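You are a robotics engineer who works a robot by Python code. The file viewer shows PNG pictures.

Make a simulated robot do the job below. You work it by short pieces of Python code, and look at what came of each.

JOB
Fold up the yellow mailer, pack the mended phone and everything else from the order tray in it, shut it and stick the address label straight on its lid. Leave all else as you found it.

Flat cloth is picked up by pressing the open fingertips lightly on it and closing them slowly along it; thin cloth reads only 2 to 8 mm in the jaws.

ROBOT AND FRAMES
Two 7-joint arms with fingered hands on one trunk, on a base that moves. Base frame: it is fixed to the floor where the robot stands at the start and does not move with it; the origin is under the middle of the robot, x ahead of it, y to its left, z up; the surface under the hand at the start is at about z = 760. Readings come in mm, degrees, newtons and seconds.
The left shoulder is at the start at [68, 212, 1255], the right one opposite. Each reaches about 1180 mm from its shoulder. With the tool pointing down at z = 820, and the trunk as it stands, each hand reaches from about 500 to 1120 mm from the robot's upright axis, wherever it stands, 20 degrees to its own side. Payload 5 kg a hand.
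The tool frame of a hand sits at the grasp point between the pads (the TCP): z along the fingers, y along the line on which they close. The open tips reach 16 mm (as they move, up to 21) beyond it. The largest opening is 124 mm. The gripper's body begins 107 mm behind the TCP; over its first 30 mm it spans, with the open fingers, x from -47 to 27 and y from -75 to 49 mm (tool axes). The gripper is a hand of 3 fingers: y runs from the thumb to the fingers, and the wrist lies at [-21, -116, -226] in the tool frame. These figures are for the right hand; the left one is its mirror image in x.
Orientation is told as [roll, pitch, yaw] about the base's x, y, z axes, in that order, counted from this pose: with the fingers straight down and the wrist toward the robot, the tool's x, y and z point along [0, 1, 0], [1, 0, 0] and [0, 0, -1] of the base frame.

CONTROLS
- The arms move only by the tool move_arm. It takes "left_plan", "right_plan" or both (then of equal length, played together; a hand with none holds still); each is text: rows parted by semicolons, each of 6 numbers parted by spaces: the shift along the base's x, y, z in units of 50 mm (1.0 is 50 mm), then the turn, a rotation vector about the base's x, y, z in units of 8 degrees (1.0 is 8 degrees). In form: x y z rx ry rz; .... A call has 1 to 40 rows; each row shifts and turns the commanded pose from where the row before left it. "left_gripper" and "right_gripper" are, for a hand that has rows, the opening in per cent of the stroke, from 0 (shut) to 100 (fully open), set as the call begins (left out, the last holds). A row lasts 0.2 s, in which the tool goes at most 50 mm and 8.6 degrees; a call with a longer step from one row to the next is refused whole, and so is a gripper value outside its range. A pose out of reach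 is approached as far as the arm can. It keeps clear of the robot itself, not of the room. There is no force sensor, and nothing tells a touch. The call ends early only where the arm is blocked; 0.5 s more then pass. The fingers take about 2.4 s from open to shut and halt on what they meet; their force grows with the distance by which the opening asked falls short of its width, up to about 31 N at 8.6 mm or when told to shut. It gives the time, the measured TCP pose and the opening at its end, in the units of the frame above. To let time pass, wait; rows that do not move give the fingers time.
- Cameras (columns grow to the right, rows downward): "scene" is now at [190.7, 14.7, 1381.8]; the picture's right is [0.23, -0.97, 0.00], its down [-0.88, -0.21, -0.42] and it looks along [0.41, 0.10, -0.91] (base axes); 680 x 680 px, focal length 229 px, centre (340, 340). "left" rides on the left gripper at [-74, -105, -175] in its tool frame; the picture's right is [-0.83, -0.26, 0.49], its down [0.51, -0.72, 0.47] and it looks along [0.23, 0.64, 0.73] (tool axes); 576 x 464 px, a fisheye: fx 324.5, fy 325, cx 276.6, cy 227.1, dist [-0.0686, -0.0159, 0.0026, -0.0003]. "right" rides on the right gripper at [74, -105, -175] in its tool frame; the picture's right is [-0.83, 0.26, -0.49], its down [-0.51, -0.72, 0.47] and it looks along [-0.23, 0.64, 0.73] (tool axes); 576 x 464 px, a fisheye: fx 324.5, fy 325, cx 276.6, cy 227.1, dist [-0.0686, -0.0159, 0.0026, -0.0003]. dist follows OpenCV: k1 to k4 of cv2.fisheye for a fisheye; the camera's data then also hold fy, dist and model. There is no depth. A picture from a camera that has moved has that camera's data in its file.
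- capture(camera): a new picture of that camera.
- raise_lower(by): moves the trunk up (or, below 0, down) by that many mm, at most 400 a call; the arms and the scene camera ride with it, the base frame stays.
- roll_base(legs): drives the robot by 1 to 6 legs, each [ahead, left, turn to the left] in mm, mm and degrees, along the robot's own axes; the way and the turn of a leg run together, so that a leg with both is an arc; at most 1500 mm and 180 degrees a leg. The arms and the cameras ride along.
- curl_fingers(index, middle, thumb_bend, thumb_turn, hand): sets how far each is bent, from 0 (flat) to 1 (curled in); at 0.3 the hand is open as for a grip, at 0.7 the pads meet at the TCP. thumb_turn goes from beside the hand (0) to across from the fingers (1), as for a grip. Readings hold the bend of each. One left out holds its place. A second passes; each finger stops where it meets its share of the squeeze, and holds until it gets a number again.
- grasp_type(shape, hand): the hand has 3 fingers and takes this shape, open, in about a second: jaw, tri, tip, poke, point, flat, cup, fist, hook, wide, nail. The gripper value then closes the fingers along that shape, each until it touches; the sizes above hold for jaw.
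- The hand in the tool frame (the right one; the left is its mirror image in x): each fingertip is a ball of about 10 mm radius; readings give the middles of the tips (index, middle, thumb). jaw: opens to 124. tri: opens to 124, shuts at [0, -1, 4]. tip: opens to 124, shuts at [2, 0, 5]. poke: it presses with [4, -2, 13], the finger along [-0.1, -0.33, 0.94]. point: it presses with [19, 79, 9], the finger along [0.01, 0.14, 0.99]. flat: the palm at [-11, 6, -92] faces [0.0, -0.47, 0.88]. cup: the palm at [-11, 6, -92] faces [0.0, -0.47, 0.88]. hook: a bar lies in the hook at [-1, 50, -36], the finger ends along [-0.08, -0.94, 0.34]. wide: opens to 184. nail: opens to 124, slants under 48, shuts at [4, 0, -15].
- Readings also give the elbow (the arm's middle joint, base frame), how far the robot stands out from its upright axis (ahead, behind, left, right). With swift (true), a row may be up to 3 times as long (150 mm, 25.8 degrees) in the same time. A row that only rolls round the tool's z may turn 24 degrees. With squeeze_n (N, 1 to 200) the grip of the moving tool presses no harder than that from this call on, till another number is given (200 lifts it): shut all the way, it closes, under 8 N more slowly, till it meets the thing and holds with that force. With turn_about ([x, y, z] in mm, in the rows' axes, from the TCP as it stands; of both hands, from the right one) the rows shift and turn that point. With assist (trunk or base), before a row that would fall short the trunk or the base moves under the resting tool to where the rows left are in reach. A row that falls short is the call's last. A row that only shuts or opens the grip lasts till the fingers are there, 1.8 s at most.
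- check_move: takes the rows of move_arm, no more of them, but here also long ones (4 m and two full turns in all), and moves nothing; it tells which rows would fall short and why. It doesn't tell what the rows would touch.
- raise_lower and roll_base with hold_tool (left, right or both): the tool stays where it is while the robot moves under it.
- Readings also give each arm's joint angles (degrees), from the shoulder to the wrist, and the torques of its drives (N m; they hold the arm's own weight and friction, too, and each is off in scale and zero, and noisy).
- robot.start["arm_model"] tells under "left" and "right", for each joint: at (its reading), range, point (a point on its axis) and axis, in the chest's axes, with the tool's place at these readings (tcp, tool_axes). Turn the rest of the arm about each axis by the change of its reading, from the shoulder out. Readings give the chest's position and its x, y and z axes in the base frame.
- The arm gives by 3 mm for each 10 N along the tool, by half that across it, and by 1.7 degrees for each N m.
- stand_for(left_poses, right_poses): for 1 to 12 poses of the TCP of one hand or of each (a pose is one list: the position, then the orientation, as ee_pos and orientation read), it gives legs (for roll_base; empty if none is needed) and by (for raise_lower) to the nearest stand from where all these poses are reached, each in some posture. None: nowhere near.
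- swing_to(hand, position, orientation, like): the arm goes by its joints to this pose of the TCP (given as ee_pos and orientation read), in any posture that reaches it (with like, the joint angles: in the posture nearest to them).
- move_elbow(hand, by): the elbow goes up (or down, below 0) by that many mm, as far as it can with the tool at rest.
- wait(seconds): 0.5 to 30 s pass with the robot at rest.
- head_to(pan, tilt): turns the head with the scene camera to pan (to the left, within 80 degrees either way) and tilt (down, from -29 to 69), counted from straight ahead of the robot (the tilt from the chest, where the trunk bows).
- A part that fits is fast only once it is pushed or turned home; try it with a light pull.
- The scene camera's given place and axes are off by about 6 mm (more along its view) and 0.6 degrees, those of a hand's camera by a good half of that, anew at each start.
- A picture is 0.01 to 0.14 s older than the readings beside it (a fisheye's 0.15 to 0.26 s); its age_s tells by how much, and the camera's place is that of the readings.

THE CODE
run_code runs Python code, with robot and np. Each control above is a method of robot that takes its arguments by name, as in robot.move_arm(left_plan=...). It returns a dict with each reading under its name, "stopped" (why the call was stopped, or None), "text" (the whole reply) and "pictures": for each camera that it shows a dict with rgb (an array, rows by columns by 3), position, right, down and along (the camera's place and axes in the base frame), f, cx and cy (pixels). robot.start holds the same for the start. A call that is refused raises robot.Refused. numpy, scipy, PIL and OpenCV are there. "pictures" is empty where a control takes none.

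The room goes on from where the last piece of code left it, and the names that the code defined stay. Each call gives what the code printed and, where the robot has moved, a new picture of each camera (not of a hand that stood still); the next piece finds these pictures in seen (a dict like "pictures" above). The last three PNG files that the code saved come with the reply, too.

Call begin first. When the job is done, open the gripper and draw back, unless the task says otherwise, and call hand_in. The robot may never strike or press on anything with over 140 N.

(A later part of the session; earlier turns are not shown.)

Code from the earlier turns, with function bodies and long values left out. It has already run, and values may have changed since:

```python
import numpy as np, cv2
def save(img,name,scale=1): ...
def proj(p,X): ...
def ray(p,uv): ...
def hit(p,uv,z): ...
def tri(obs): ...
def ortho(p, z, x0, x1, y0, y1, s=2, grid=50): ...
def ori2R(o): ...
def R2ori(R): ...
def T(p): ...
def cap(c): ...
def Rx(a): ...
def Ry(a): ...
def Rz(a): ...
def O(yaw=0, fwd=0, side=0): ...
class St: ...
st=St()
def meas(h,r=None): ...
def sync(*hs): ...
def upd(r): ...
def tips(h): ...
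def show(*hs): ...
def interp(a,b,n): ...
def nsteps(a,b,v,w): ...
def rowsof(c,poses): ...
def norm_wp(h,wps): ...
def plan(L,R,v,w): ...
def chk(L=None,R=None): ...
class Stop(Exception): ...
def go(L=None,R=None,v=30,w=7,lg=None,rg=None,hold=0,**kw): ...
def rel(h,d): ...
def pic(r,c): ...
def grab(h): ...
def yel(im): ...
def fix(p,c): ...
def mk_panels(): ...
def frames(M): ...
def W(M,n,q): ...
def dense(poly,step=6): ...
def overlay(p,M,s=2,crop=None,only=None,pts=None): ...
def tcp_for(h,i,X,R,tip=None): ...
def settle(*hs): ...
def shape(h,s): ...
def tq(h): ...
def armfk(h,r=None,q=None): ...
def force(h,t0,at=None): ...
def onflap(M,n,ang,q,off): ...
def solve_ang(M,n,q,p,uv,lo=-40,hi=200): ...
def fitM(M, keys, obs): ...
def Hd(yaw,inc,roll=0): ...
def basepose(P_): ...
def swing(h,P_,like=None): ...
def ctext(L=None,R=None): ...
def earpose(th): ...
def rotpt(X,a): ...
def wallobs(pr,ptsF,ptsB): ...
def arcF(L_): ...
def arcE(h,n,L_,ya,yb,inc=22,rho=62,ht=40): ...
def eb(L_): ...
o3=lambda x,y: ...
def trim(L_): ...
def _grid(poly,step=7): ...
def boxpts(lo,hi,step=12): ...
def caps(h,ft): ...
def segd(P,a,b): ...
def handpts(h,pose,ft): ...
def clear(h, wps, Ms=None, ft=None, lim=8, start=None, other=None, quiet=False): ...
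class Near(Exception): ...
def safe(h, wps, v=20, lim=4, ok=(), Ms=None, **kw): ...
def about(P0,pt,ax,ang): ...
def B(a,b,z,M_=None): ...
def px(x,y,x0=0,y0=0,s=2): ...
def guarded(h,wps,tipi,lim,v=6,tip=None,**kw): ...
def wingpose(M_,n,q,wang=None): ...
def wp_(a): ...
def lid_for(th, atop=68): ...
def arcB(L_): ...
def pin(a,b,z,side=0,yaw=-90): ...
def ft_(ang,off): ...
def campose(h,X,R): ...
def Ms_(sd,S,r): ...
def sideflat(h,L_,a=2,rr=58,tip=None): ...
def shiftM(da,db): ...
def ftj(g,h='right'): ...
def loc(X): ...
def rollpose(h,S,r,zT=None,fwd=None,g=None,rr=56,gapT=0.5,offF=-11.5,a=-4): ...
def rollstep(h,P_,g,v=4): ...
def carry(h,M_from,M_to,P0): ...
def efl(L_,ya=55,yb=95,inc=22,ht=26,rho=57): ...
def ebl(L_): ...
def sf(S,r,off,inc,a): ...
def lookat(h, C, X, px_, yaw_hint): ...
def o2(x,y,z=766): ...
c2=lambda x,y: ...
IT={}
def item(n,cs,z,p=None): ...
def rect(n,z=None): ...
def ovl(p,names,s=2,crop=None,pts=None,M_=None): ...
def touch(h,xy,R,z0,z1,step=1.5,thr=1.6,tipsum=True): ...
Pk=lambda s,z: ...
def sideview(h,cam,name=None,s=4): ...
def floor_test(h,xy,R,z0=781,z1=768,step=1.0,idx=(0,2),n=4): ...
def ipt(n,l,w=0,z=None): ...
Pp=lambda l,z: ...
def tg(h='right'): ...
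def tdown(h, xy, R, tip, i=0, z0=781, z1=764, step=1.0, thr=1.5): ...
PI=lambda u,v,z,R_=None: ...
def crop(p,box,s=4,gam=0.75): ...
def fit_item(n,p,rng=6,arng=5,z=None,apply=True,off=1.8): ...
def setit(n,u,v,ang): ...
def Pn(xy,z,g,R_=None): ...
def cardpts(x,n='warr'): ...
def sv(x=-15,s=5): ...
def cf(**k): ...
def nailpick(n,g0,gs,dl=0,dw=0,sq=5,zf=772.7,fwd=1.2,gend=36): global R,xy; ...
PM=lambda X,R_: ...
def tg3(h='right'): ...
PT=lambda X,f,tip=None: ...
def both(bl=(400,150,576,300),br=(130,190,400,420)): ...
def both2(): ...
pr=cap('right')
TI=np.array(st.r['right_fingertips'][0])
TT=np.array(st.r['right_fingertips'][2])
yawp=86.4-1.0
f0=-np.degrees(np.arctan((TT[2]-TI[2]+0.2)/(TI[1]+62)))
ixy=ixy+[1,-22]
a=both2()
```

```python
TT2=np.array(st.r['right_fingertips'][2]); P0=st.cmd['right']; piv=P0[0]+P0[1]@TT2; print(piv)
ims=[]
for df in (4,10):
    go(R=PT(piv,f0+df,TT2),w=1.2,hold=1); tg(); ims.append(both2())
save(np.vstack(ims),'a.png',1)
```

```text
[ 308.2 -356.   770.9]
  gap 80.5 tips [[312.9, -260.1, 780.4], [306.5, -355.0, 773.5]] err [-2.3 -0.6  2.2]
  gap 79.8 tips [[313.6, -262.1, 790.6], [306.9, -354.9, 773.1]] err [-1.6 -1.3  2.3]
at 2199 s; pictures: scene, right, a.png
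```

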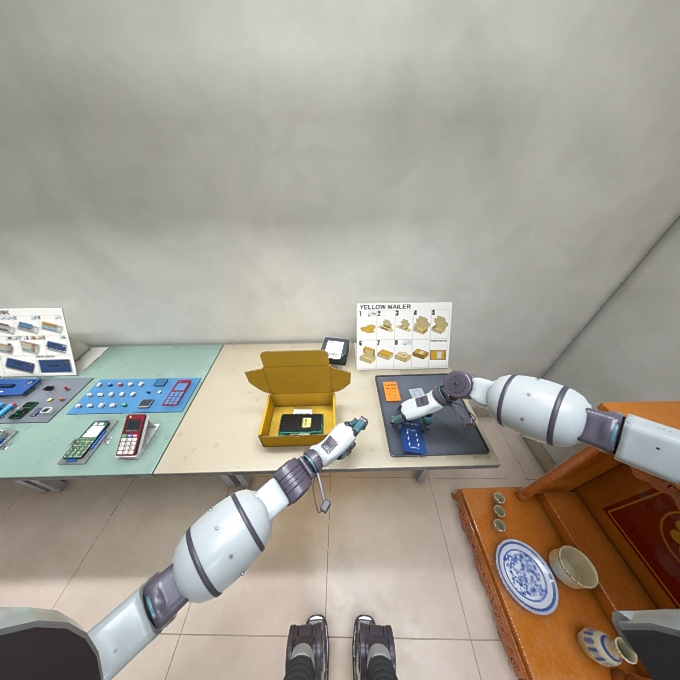

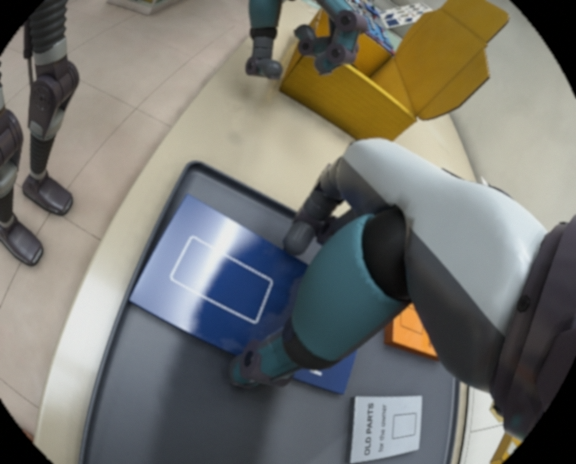

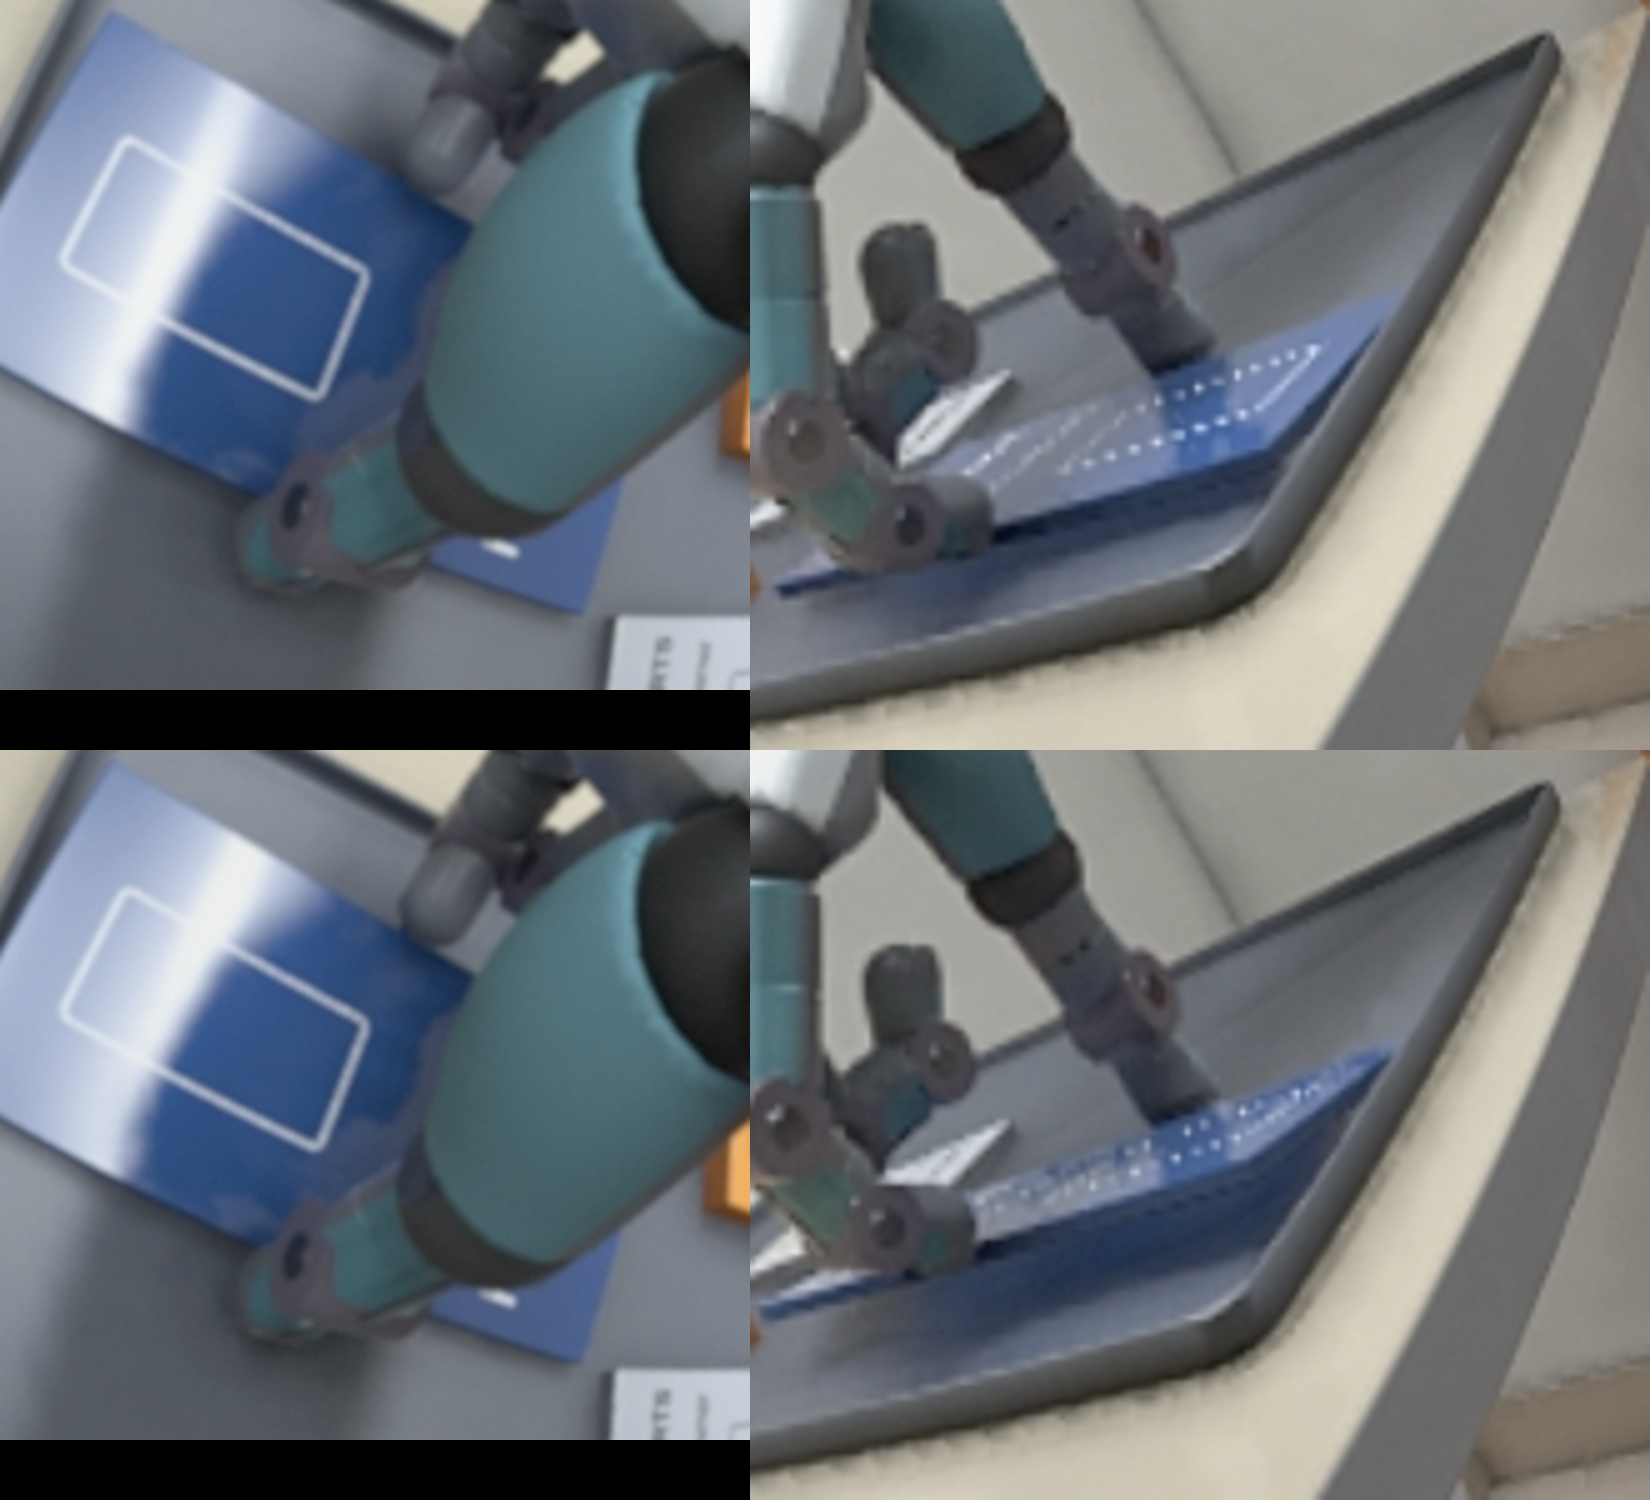

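```python
y0=yawp; zp=piv[2]+0.3
def W_(u,v,df,dy,dz=0):
    global yawp; yawp=y0+dy; return PT((u,v,zp+dz),f0+df,TT2)
go(R=[W_(310,-400,11,2),W_(315,-447,13,5)],v=5,w=1.2,hold=1); tg()
ok=abs(st.r['right_finger_gap']-79.8)<3
if ok:
    go(R=[W_(322,-450,16.5,9),W_(345,-450,16.5,11.3)],v=4,w=1.2,hold=1); tg()
save(both((330,130,530,290),(100,150,420,420)),'a.png',1)
```

```text
gap 78.2 tips [[311.6, -350.4, 797.2], [307.4, -440.1, 773.7]] err [-2.1  2.2  3.6]
  gap 78.4 tips [[329.0, -357.5, 802.1], [337.1, -446.2, 774.8]] err [-3.3  1.5  3.3]
at 2206 s; pictures: scene, right, a.png
```

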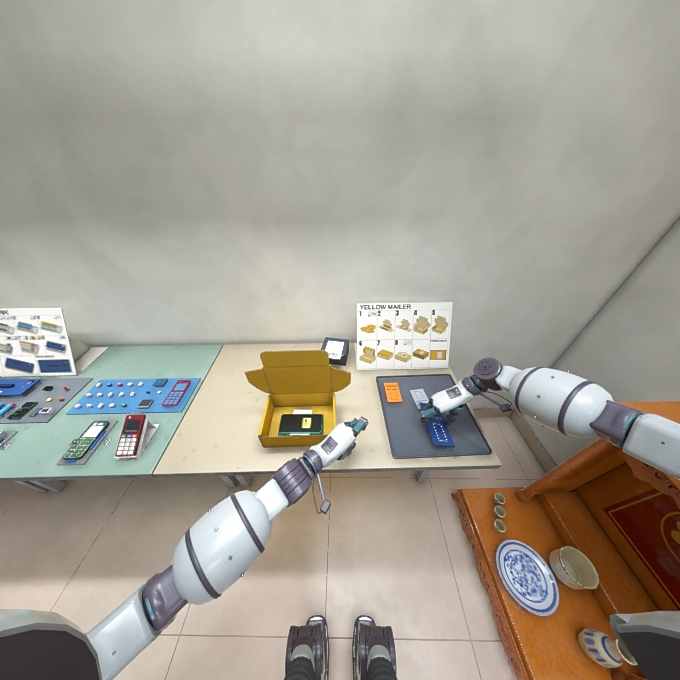

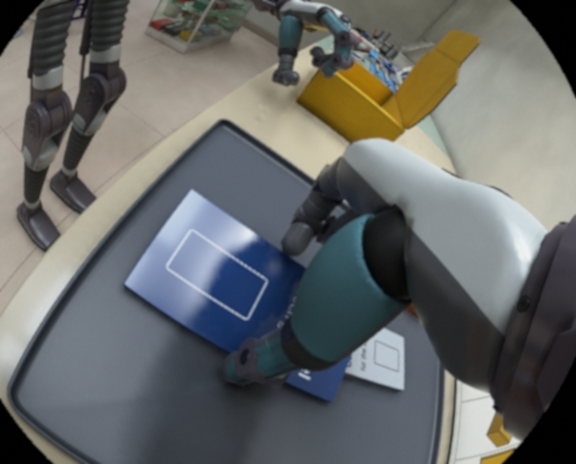

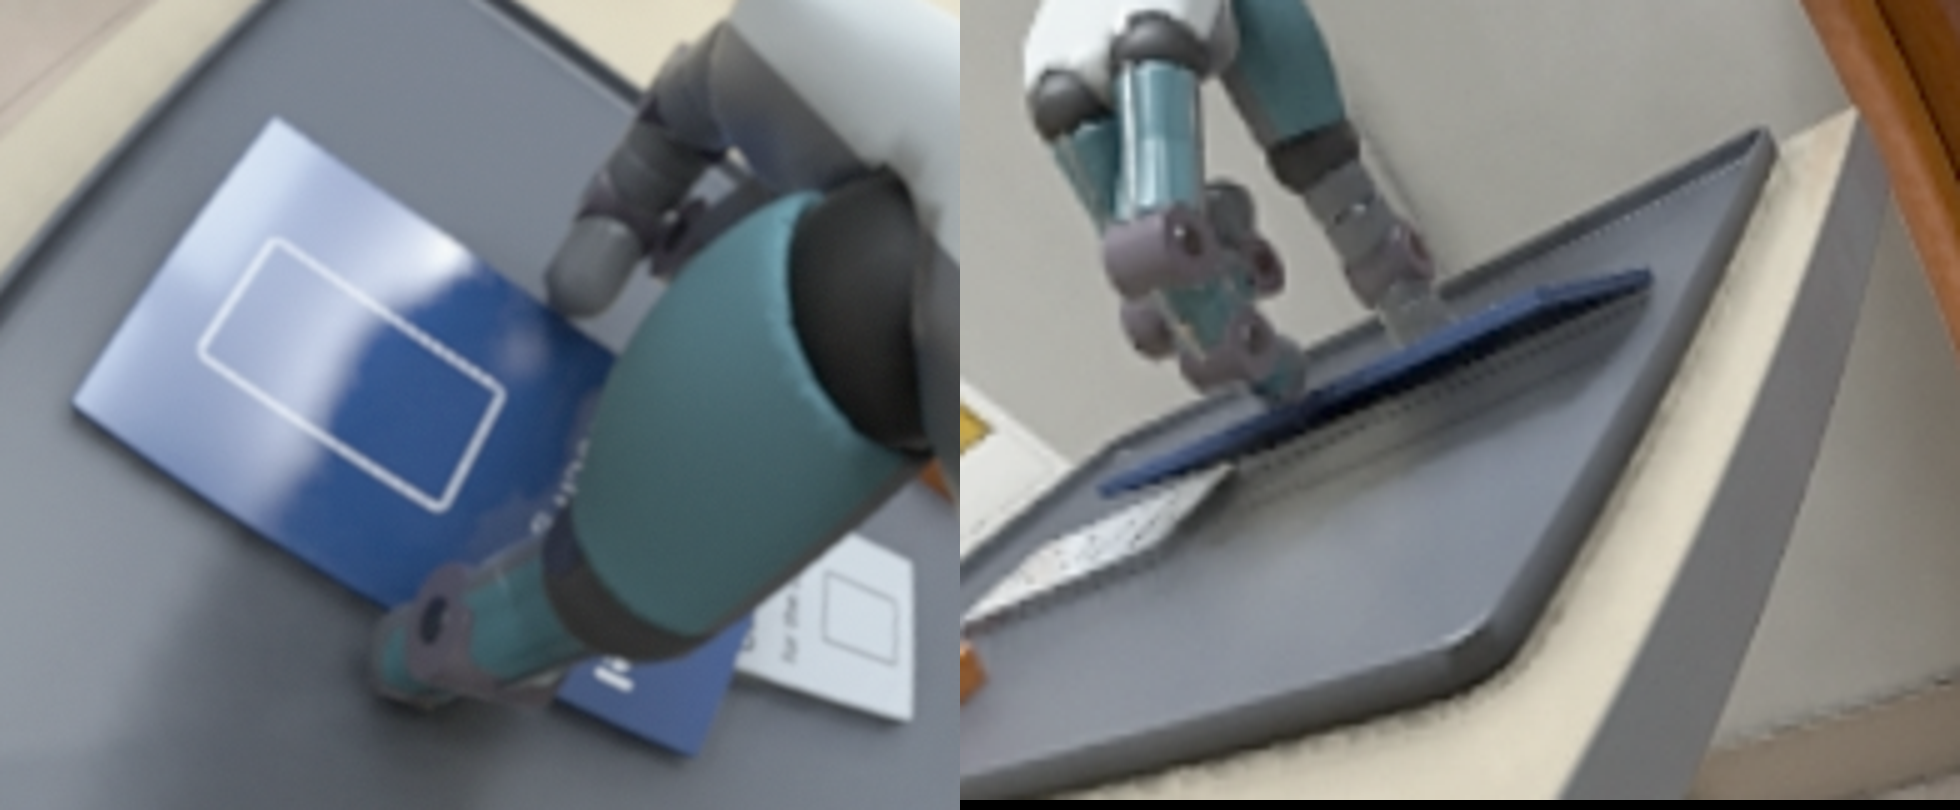

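```python
pr=cap('right')
b1=hit(pr,(403.7,389),770); b2=hit(pr,(346.5,371),770); g1=hit(pr,(124.7,283),767.3); g2=hit(pr,(331.7,400.7),767.3)
print(b1,b2,np.degrees(np.arctan2(*(b1-b2)[[1,0]]))); print(g1,g2,np.degrees(np.arctan2(*(g2-g1)[[1,0]])),(g1+g2)/2, tips('right')[2])
ps=cap('scene'); save(np.array(ortho(ps,769,200,620,-580,-180,2.5)),'a.png',1)
```

```text
[ 494.9 -396.4  770. ] [ 420.8 -407.4  770. ] 8.41386761988725
[ 251.1 -441.1  767.3] [ 415.8 -435.8  767.3] 1.8527381009753103 [ 333.5 -438.5  767.3] [ 337.1 -446.2  774.8]
at 2206 s; pictures: a.png
```

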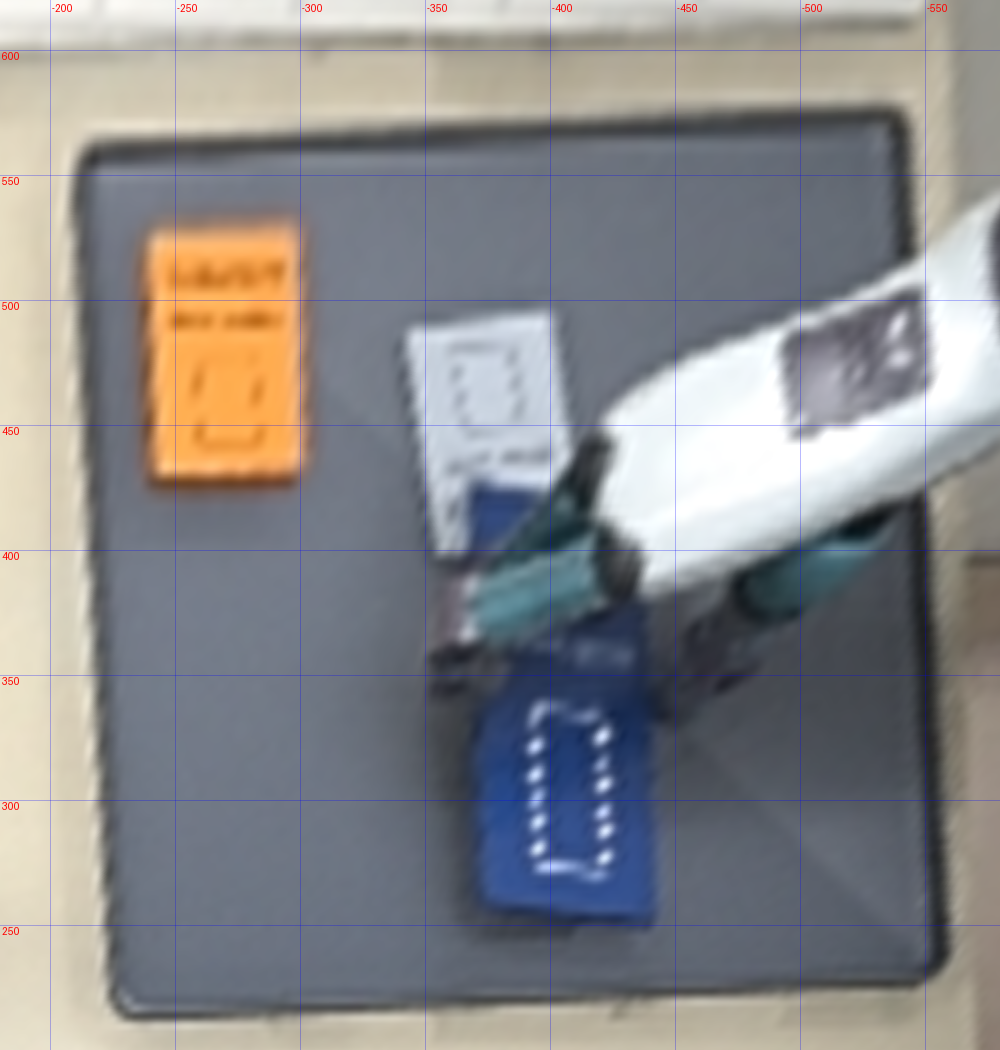

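```python
go(R=[W_(346,-461,16.5,17.5),W_(405,-452,16.5,18),W_(464,-442.5,16.5,18)],v=4.5,w=1.2,hold=1); tg()
pr=cap('right'); save(both((330,130,530,290),(100,150,420,440)),'a.png',1)
ps=cap('scene'); save(np.array(ortho(ps,769,200,620,-580,-180,2.5)),'b.png',1)
```

```text
gap 74.2 tips [[438.6, -352.5, 804.0], [447.4, -438.0, 776.1]] err [-3.   1.3  4.4]
at 2213 s; pictures: scene, right, a.png, b.png
```

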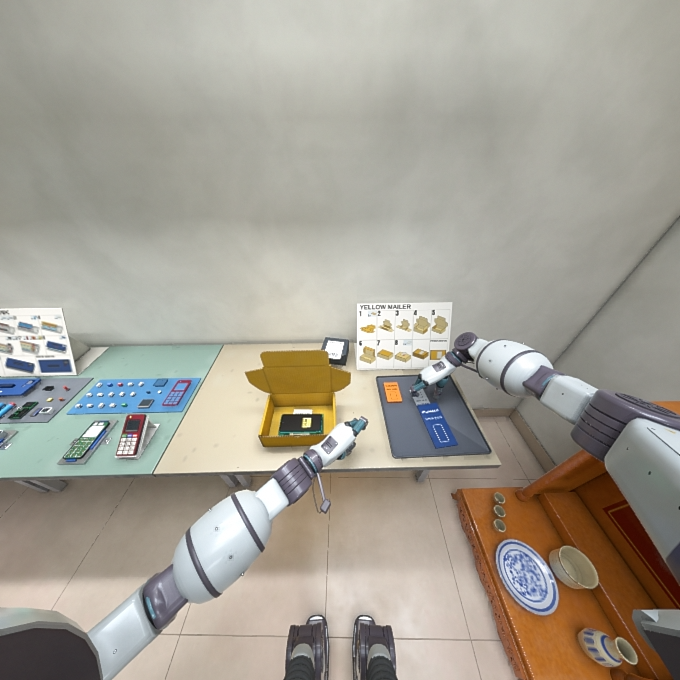

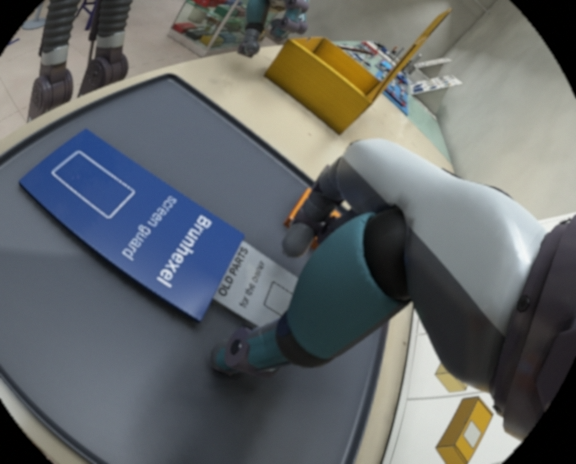

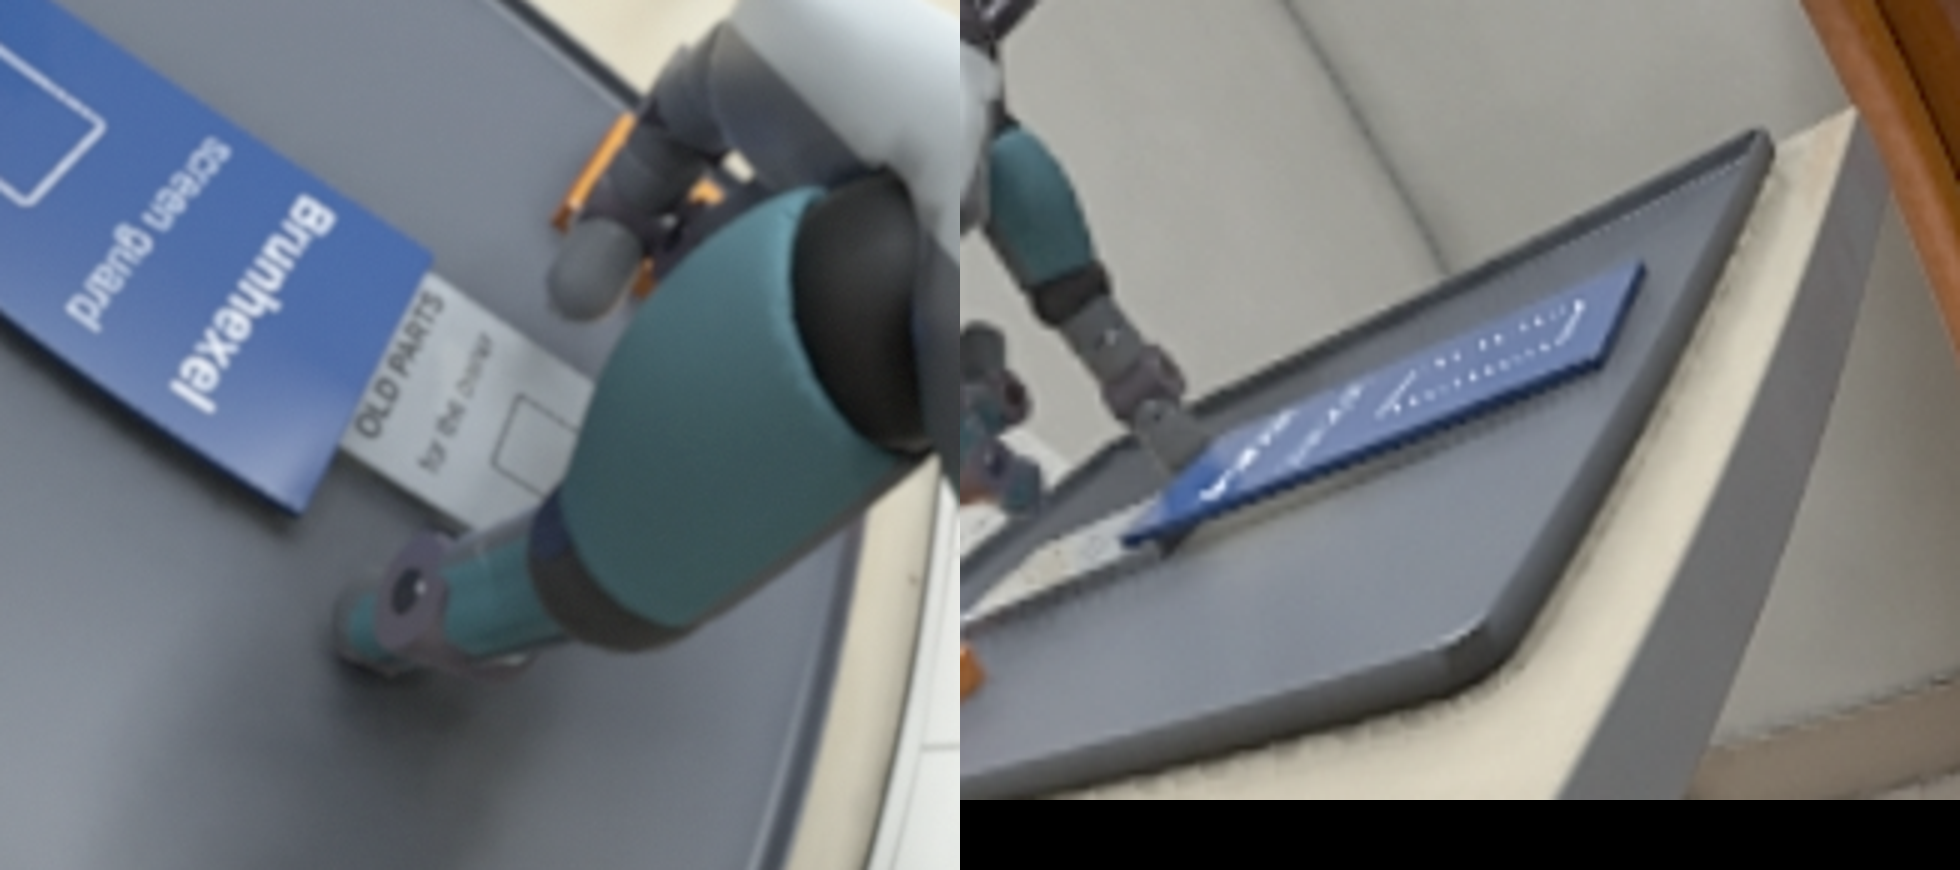

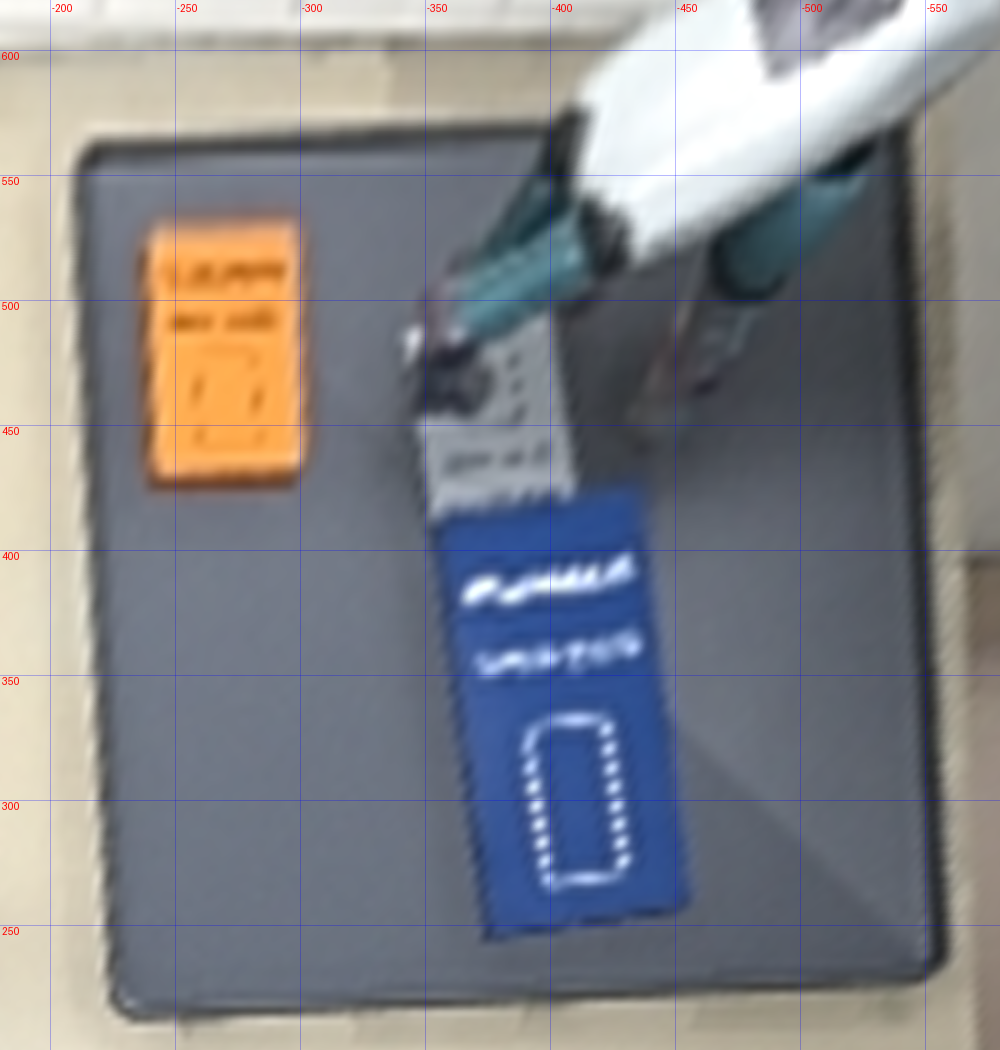

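```python
go(R=rel('right',[0,0,45]),v=8); setit('guard',334.8,-404.6,7); setit('bag',445.6,-373.8,8.4); IT['bag']['z']=770
xy=ipt('guard',58,0); Rj=O(97,1.4)
go(R=(np.r_[xy,840],Rj),v=15,w=4,squeeze_n=200)
shape('right','jaw'); go(R=rel('right',[0,0,0]),rg=76,hold=8)
go(R=(np.r_[xy,802],Rj),v=8,hold=1); tg3()
pr=cap('right'); fit_item('guard',pr,rng=4,arng=1.7,z=770); t=tips('right').copy(); t[:,2]=774.5; IT['guard']['z']=770
save(ovl(pr,IT,s=2,pts=list(t)),'a.png',1)
```

```text
gap 95.9 tips [[376.6, -339.6, 799.2], [400.2, -338.1, 799.0], [399.2, -453.6, 796.6]] err [-0.3  1.4  0.2]
guard -> [ 334.7 -402.5    9.4] shift [-0.1  2.1  2.4] score 7.89
at 2221 s; pictures: scene, right, a.png
```

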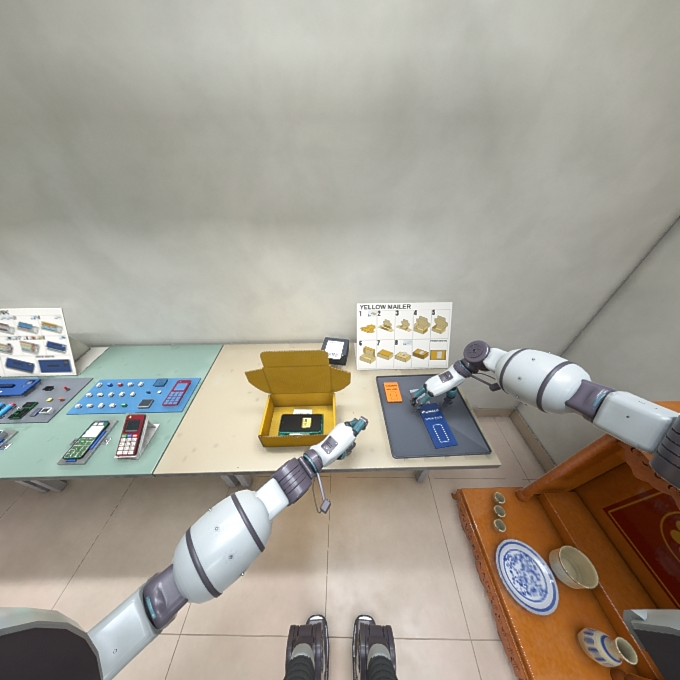

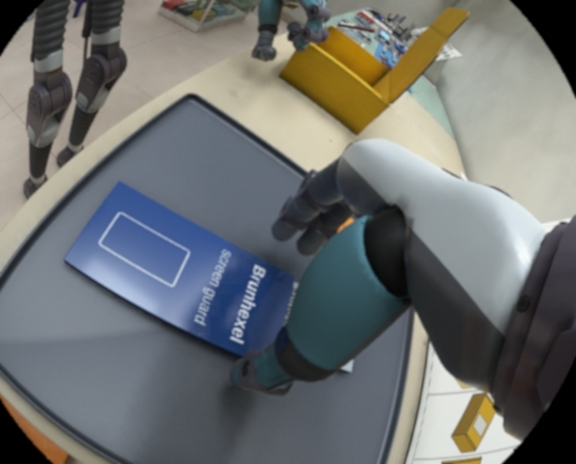

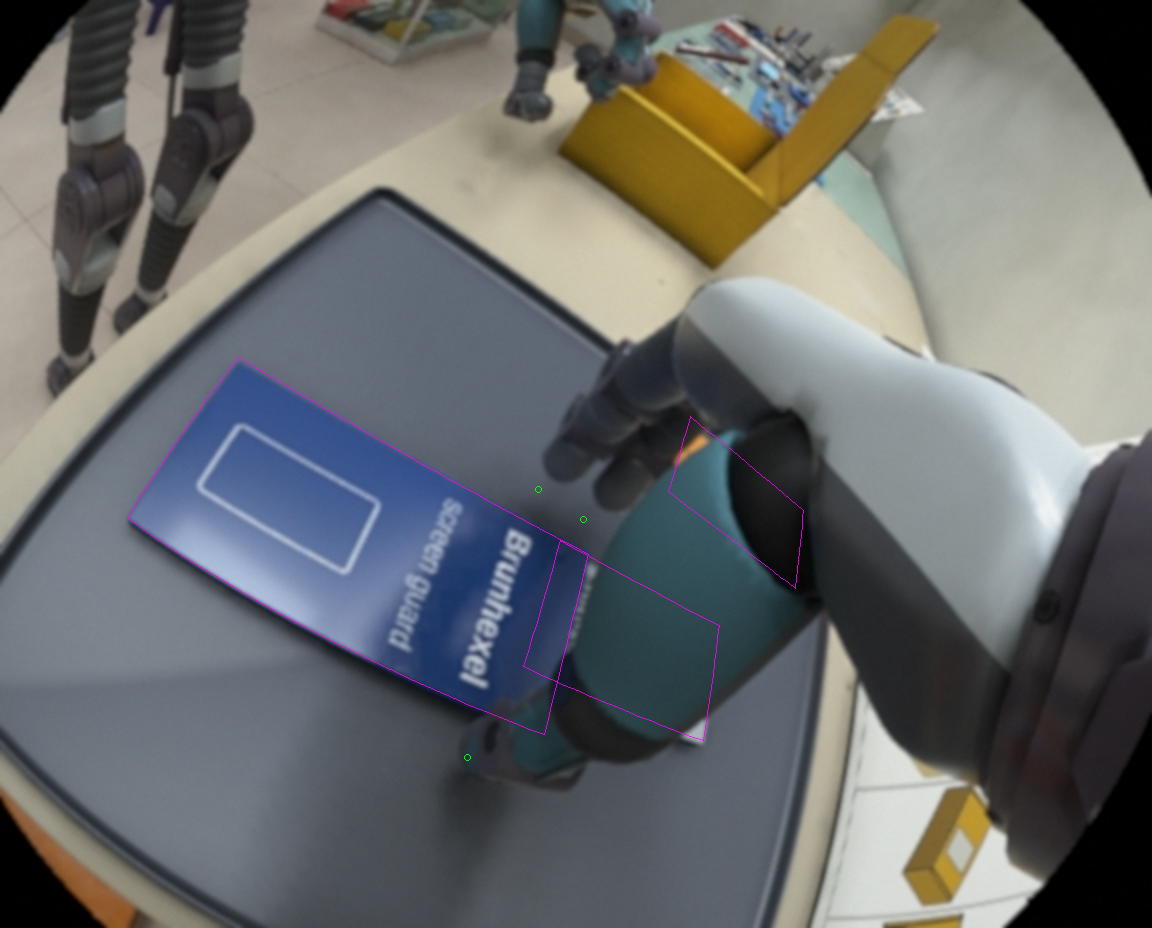

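```python
Rj=O(99,1.2); xy=ipt('guard',58,0)+[0.5,-1.2]
for z in (787,781,778.5,777):
    go(R=(np.r_[xy,z],Rj),v=4); print(z,end=''); tg3()
go(R=rel('right',[0,0,0]),rg=55,hold=7,squeeze_n=5); tg3()
go(R=rel('right',[0,0,5]),v=2,hold=1); tg3()
a=both((330,130,530,290),(100,150,420,440))
save(a,'a.png',1)
```

```text
787  gap 95.9 tips [[372.9, -335.7, 783.6], [396.4, -333.4, 783.5], [399.3, -448.8, 781.2]] err [-2.2  2.6 -0.3]
781  gap 95.9 tips [[373.0, -335.8, 779.1], [396.5, -333.5, 779.0], [399.4, -448.9, 776.7]] err [-2.1  2.5  1.2]
778.5  gap 95.9 tips [[373.3, -336.8, 776.0], [396.9, -334.6, 775.9], [397.9, -451.1, 774.1]] err [-2.   1.4  0.8]
777  gap 92.0 tips [[372.1, -337.5, 775.5], [395.7, -335.3, 775.4], [398.9, -451.3, 775.0]] err [-3.1  0.7  2. ]
  gap 77.0 tips [[373.6, -346.5, 776.8], [399.0, -342.4, 775.8], [397.3, -443.3, 776.6]] err [-2.7  1.2  3.6]
  gap 76.5 tips [[374.8, -345.3, 779.7], [400.2, -341.2, 778.8], [398.5, -442.0, 778.6]] err [-1.6  2.4  1.1]
at 2228 s; pictures: scene, right, a.png
```

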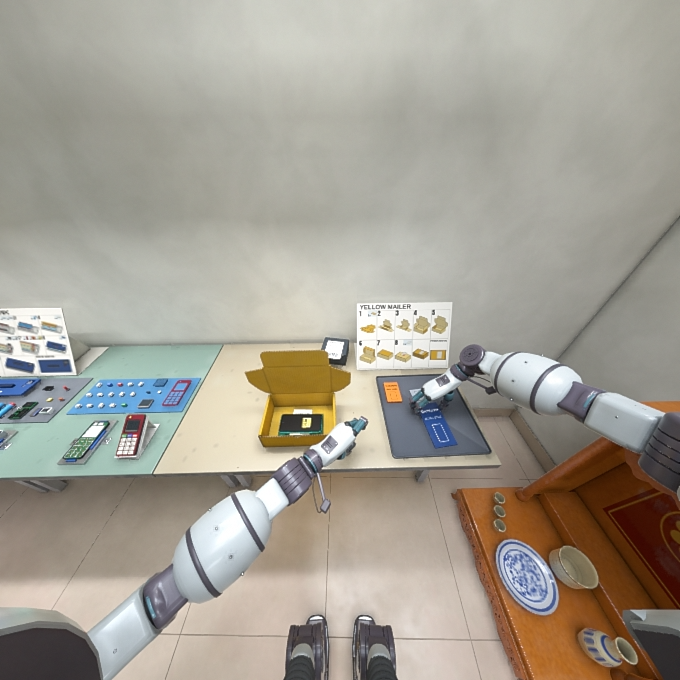

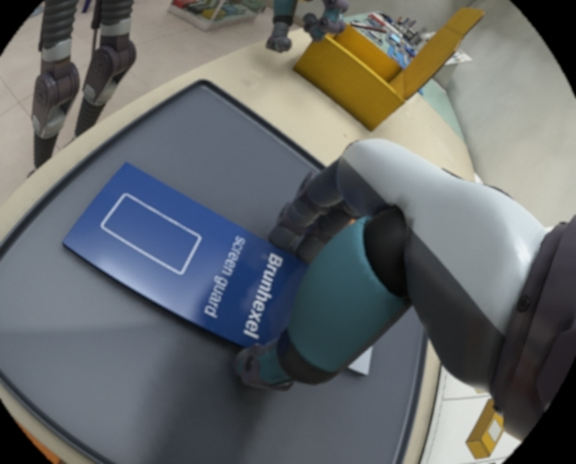

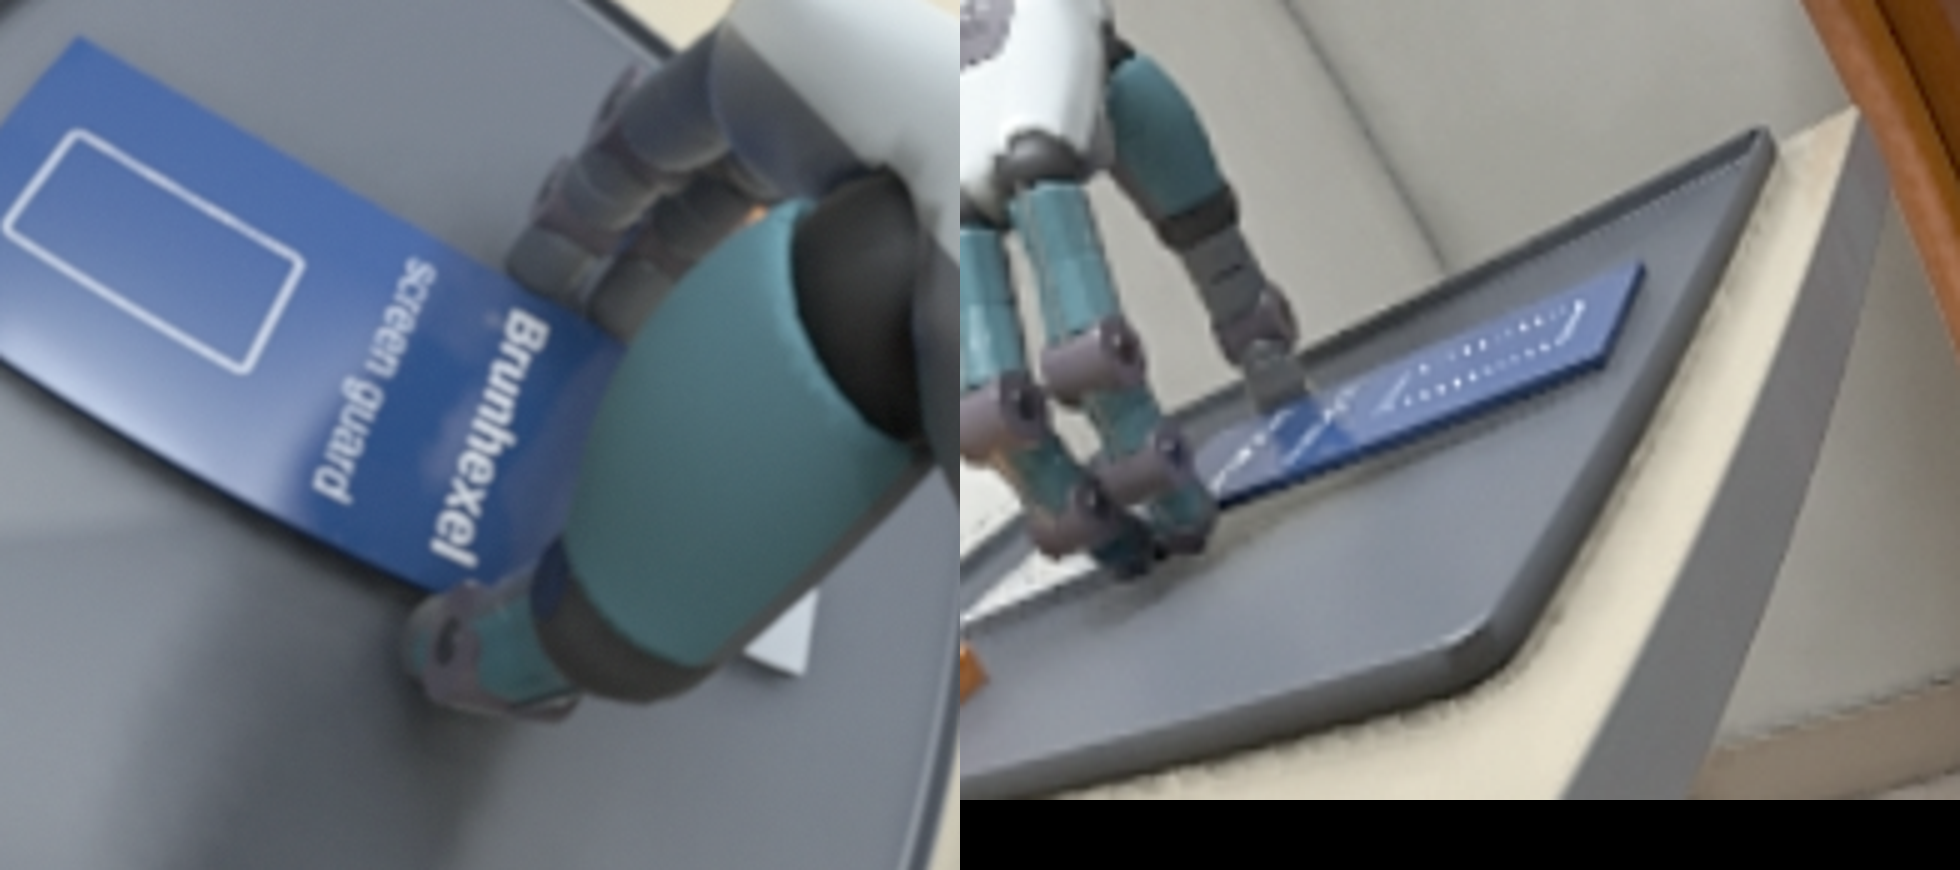

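```python
Rj2=O(98.4,1.2,-3.5); xy2=xy+[112,23.5]
go(R=(np.r_[xy+[6,3],789],Rj2),v=2.5,w=1,hold=0); tg3()
go(R=(np.r_[xy2,789],Rj2),v=6,hold=1); tg3(); a=both((300,150,500,310),(100,150,420,440))
go(R=(np.r_[xy2,780],O(98.4,1.2,0)),v=2,w=1,hold=1); tg3()
go(R=rel('right',[0,0,0]),rg=71,hold=4); tg3()
go(R=rel('right',[0,0,28]),v=6,hold=1)
setit('guard',446.5,-379,8.6); IT['guard']['z']=773.5
pr=cap('right'); fit_item('guard',pr,rng=6,arng=3.4)
save(a,'a.png',1); save(ovl(pr,IT,s=2),'b.png',1); save(crop(cap('left'),(270,170,470,320),5),'c.png',1)
```

```text
gap 76.4 tips [[382.2, -342.1, 785.1], [407.7, -338.3, 785.8], [405.0, -439.1, 785.4]] err [-0.9  2.4  0.3]
  gap 76.5 tips [[487.6, -321.7, 784.3], [513.0, -317.9, 784.9], [510.5, -417.9, 784.0]] err [-1.5  2.3 -0.6]
  gap 76.5 tips [[487.5, -322.4, 776.9], [512.9, -318.6, 776.0], [510.3, -418.6, 776.1]] err [-1.4  1.6  0.5]
  gap 86.5 tips [[486.6, -318.8, 776.6], [510.7, -314.2, 776.7], [512.1, -423.9, 776.9]] err [-1.2  1.3  0.7]
guard -> [ 444.2 -377.5    8.6] shift [-2.3  1.5 -0. ] score 7.85
at 2238 s; pictures: scene, right, a.png, b.png, c.png
```

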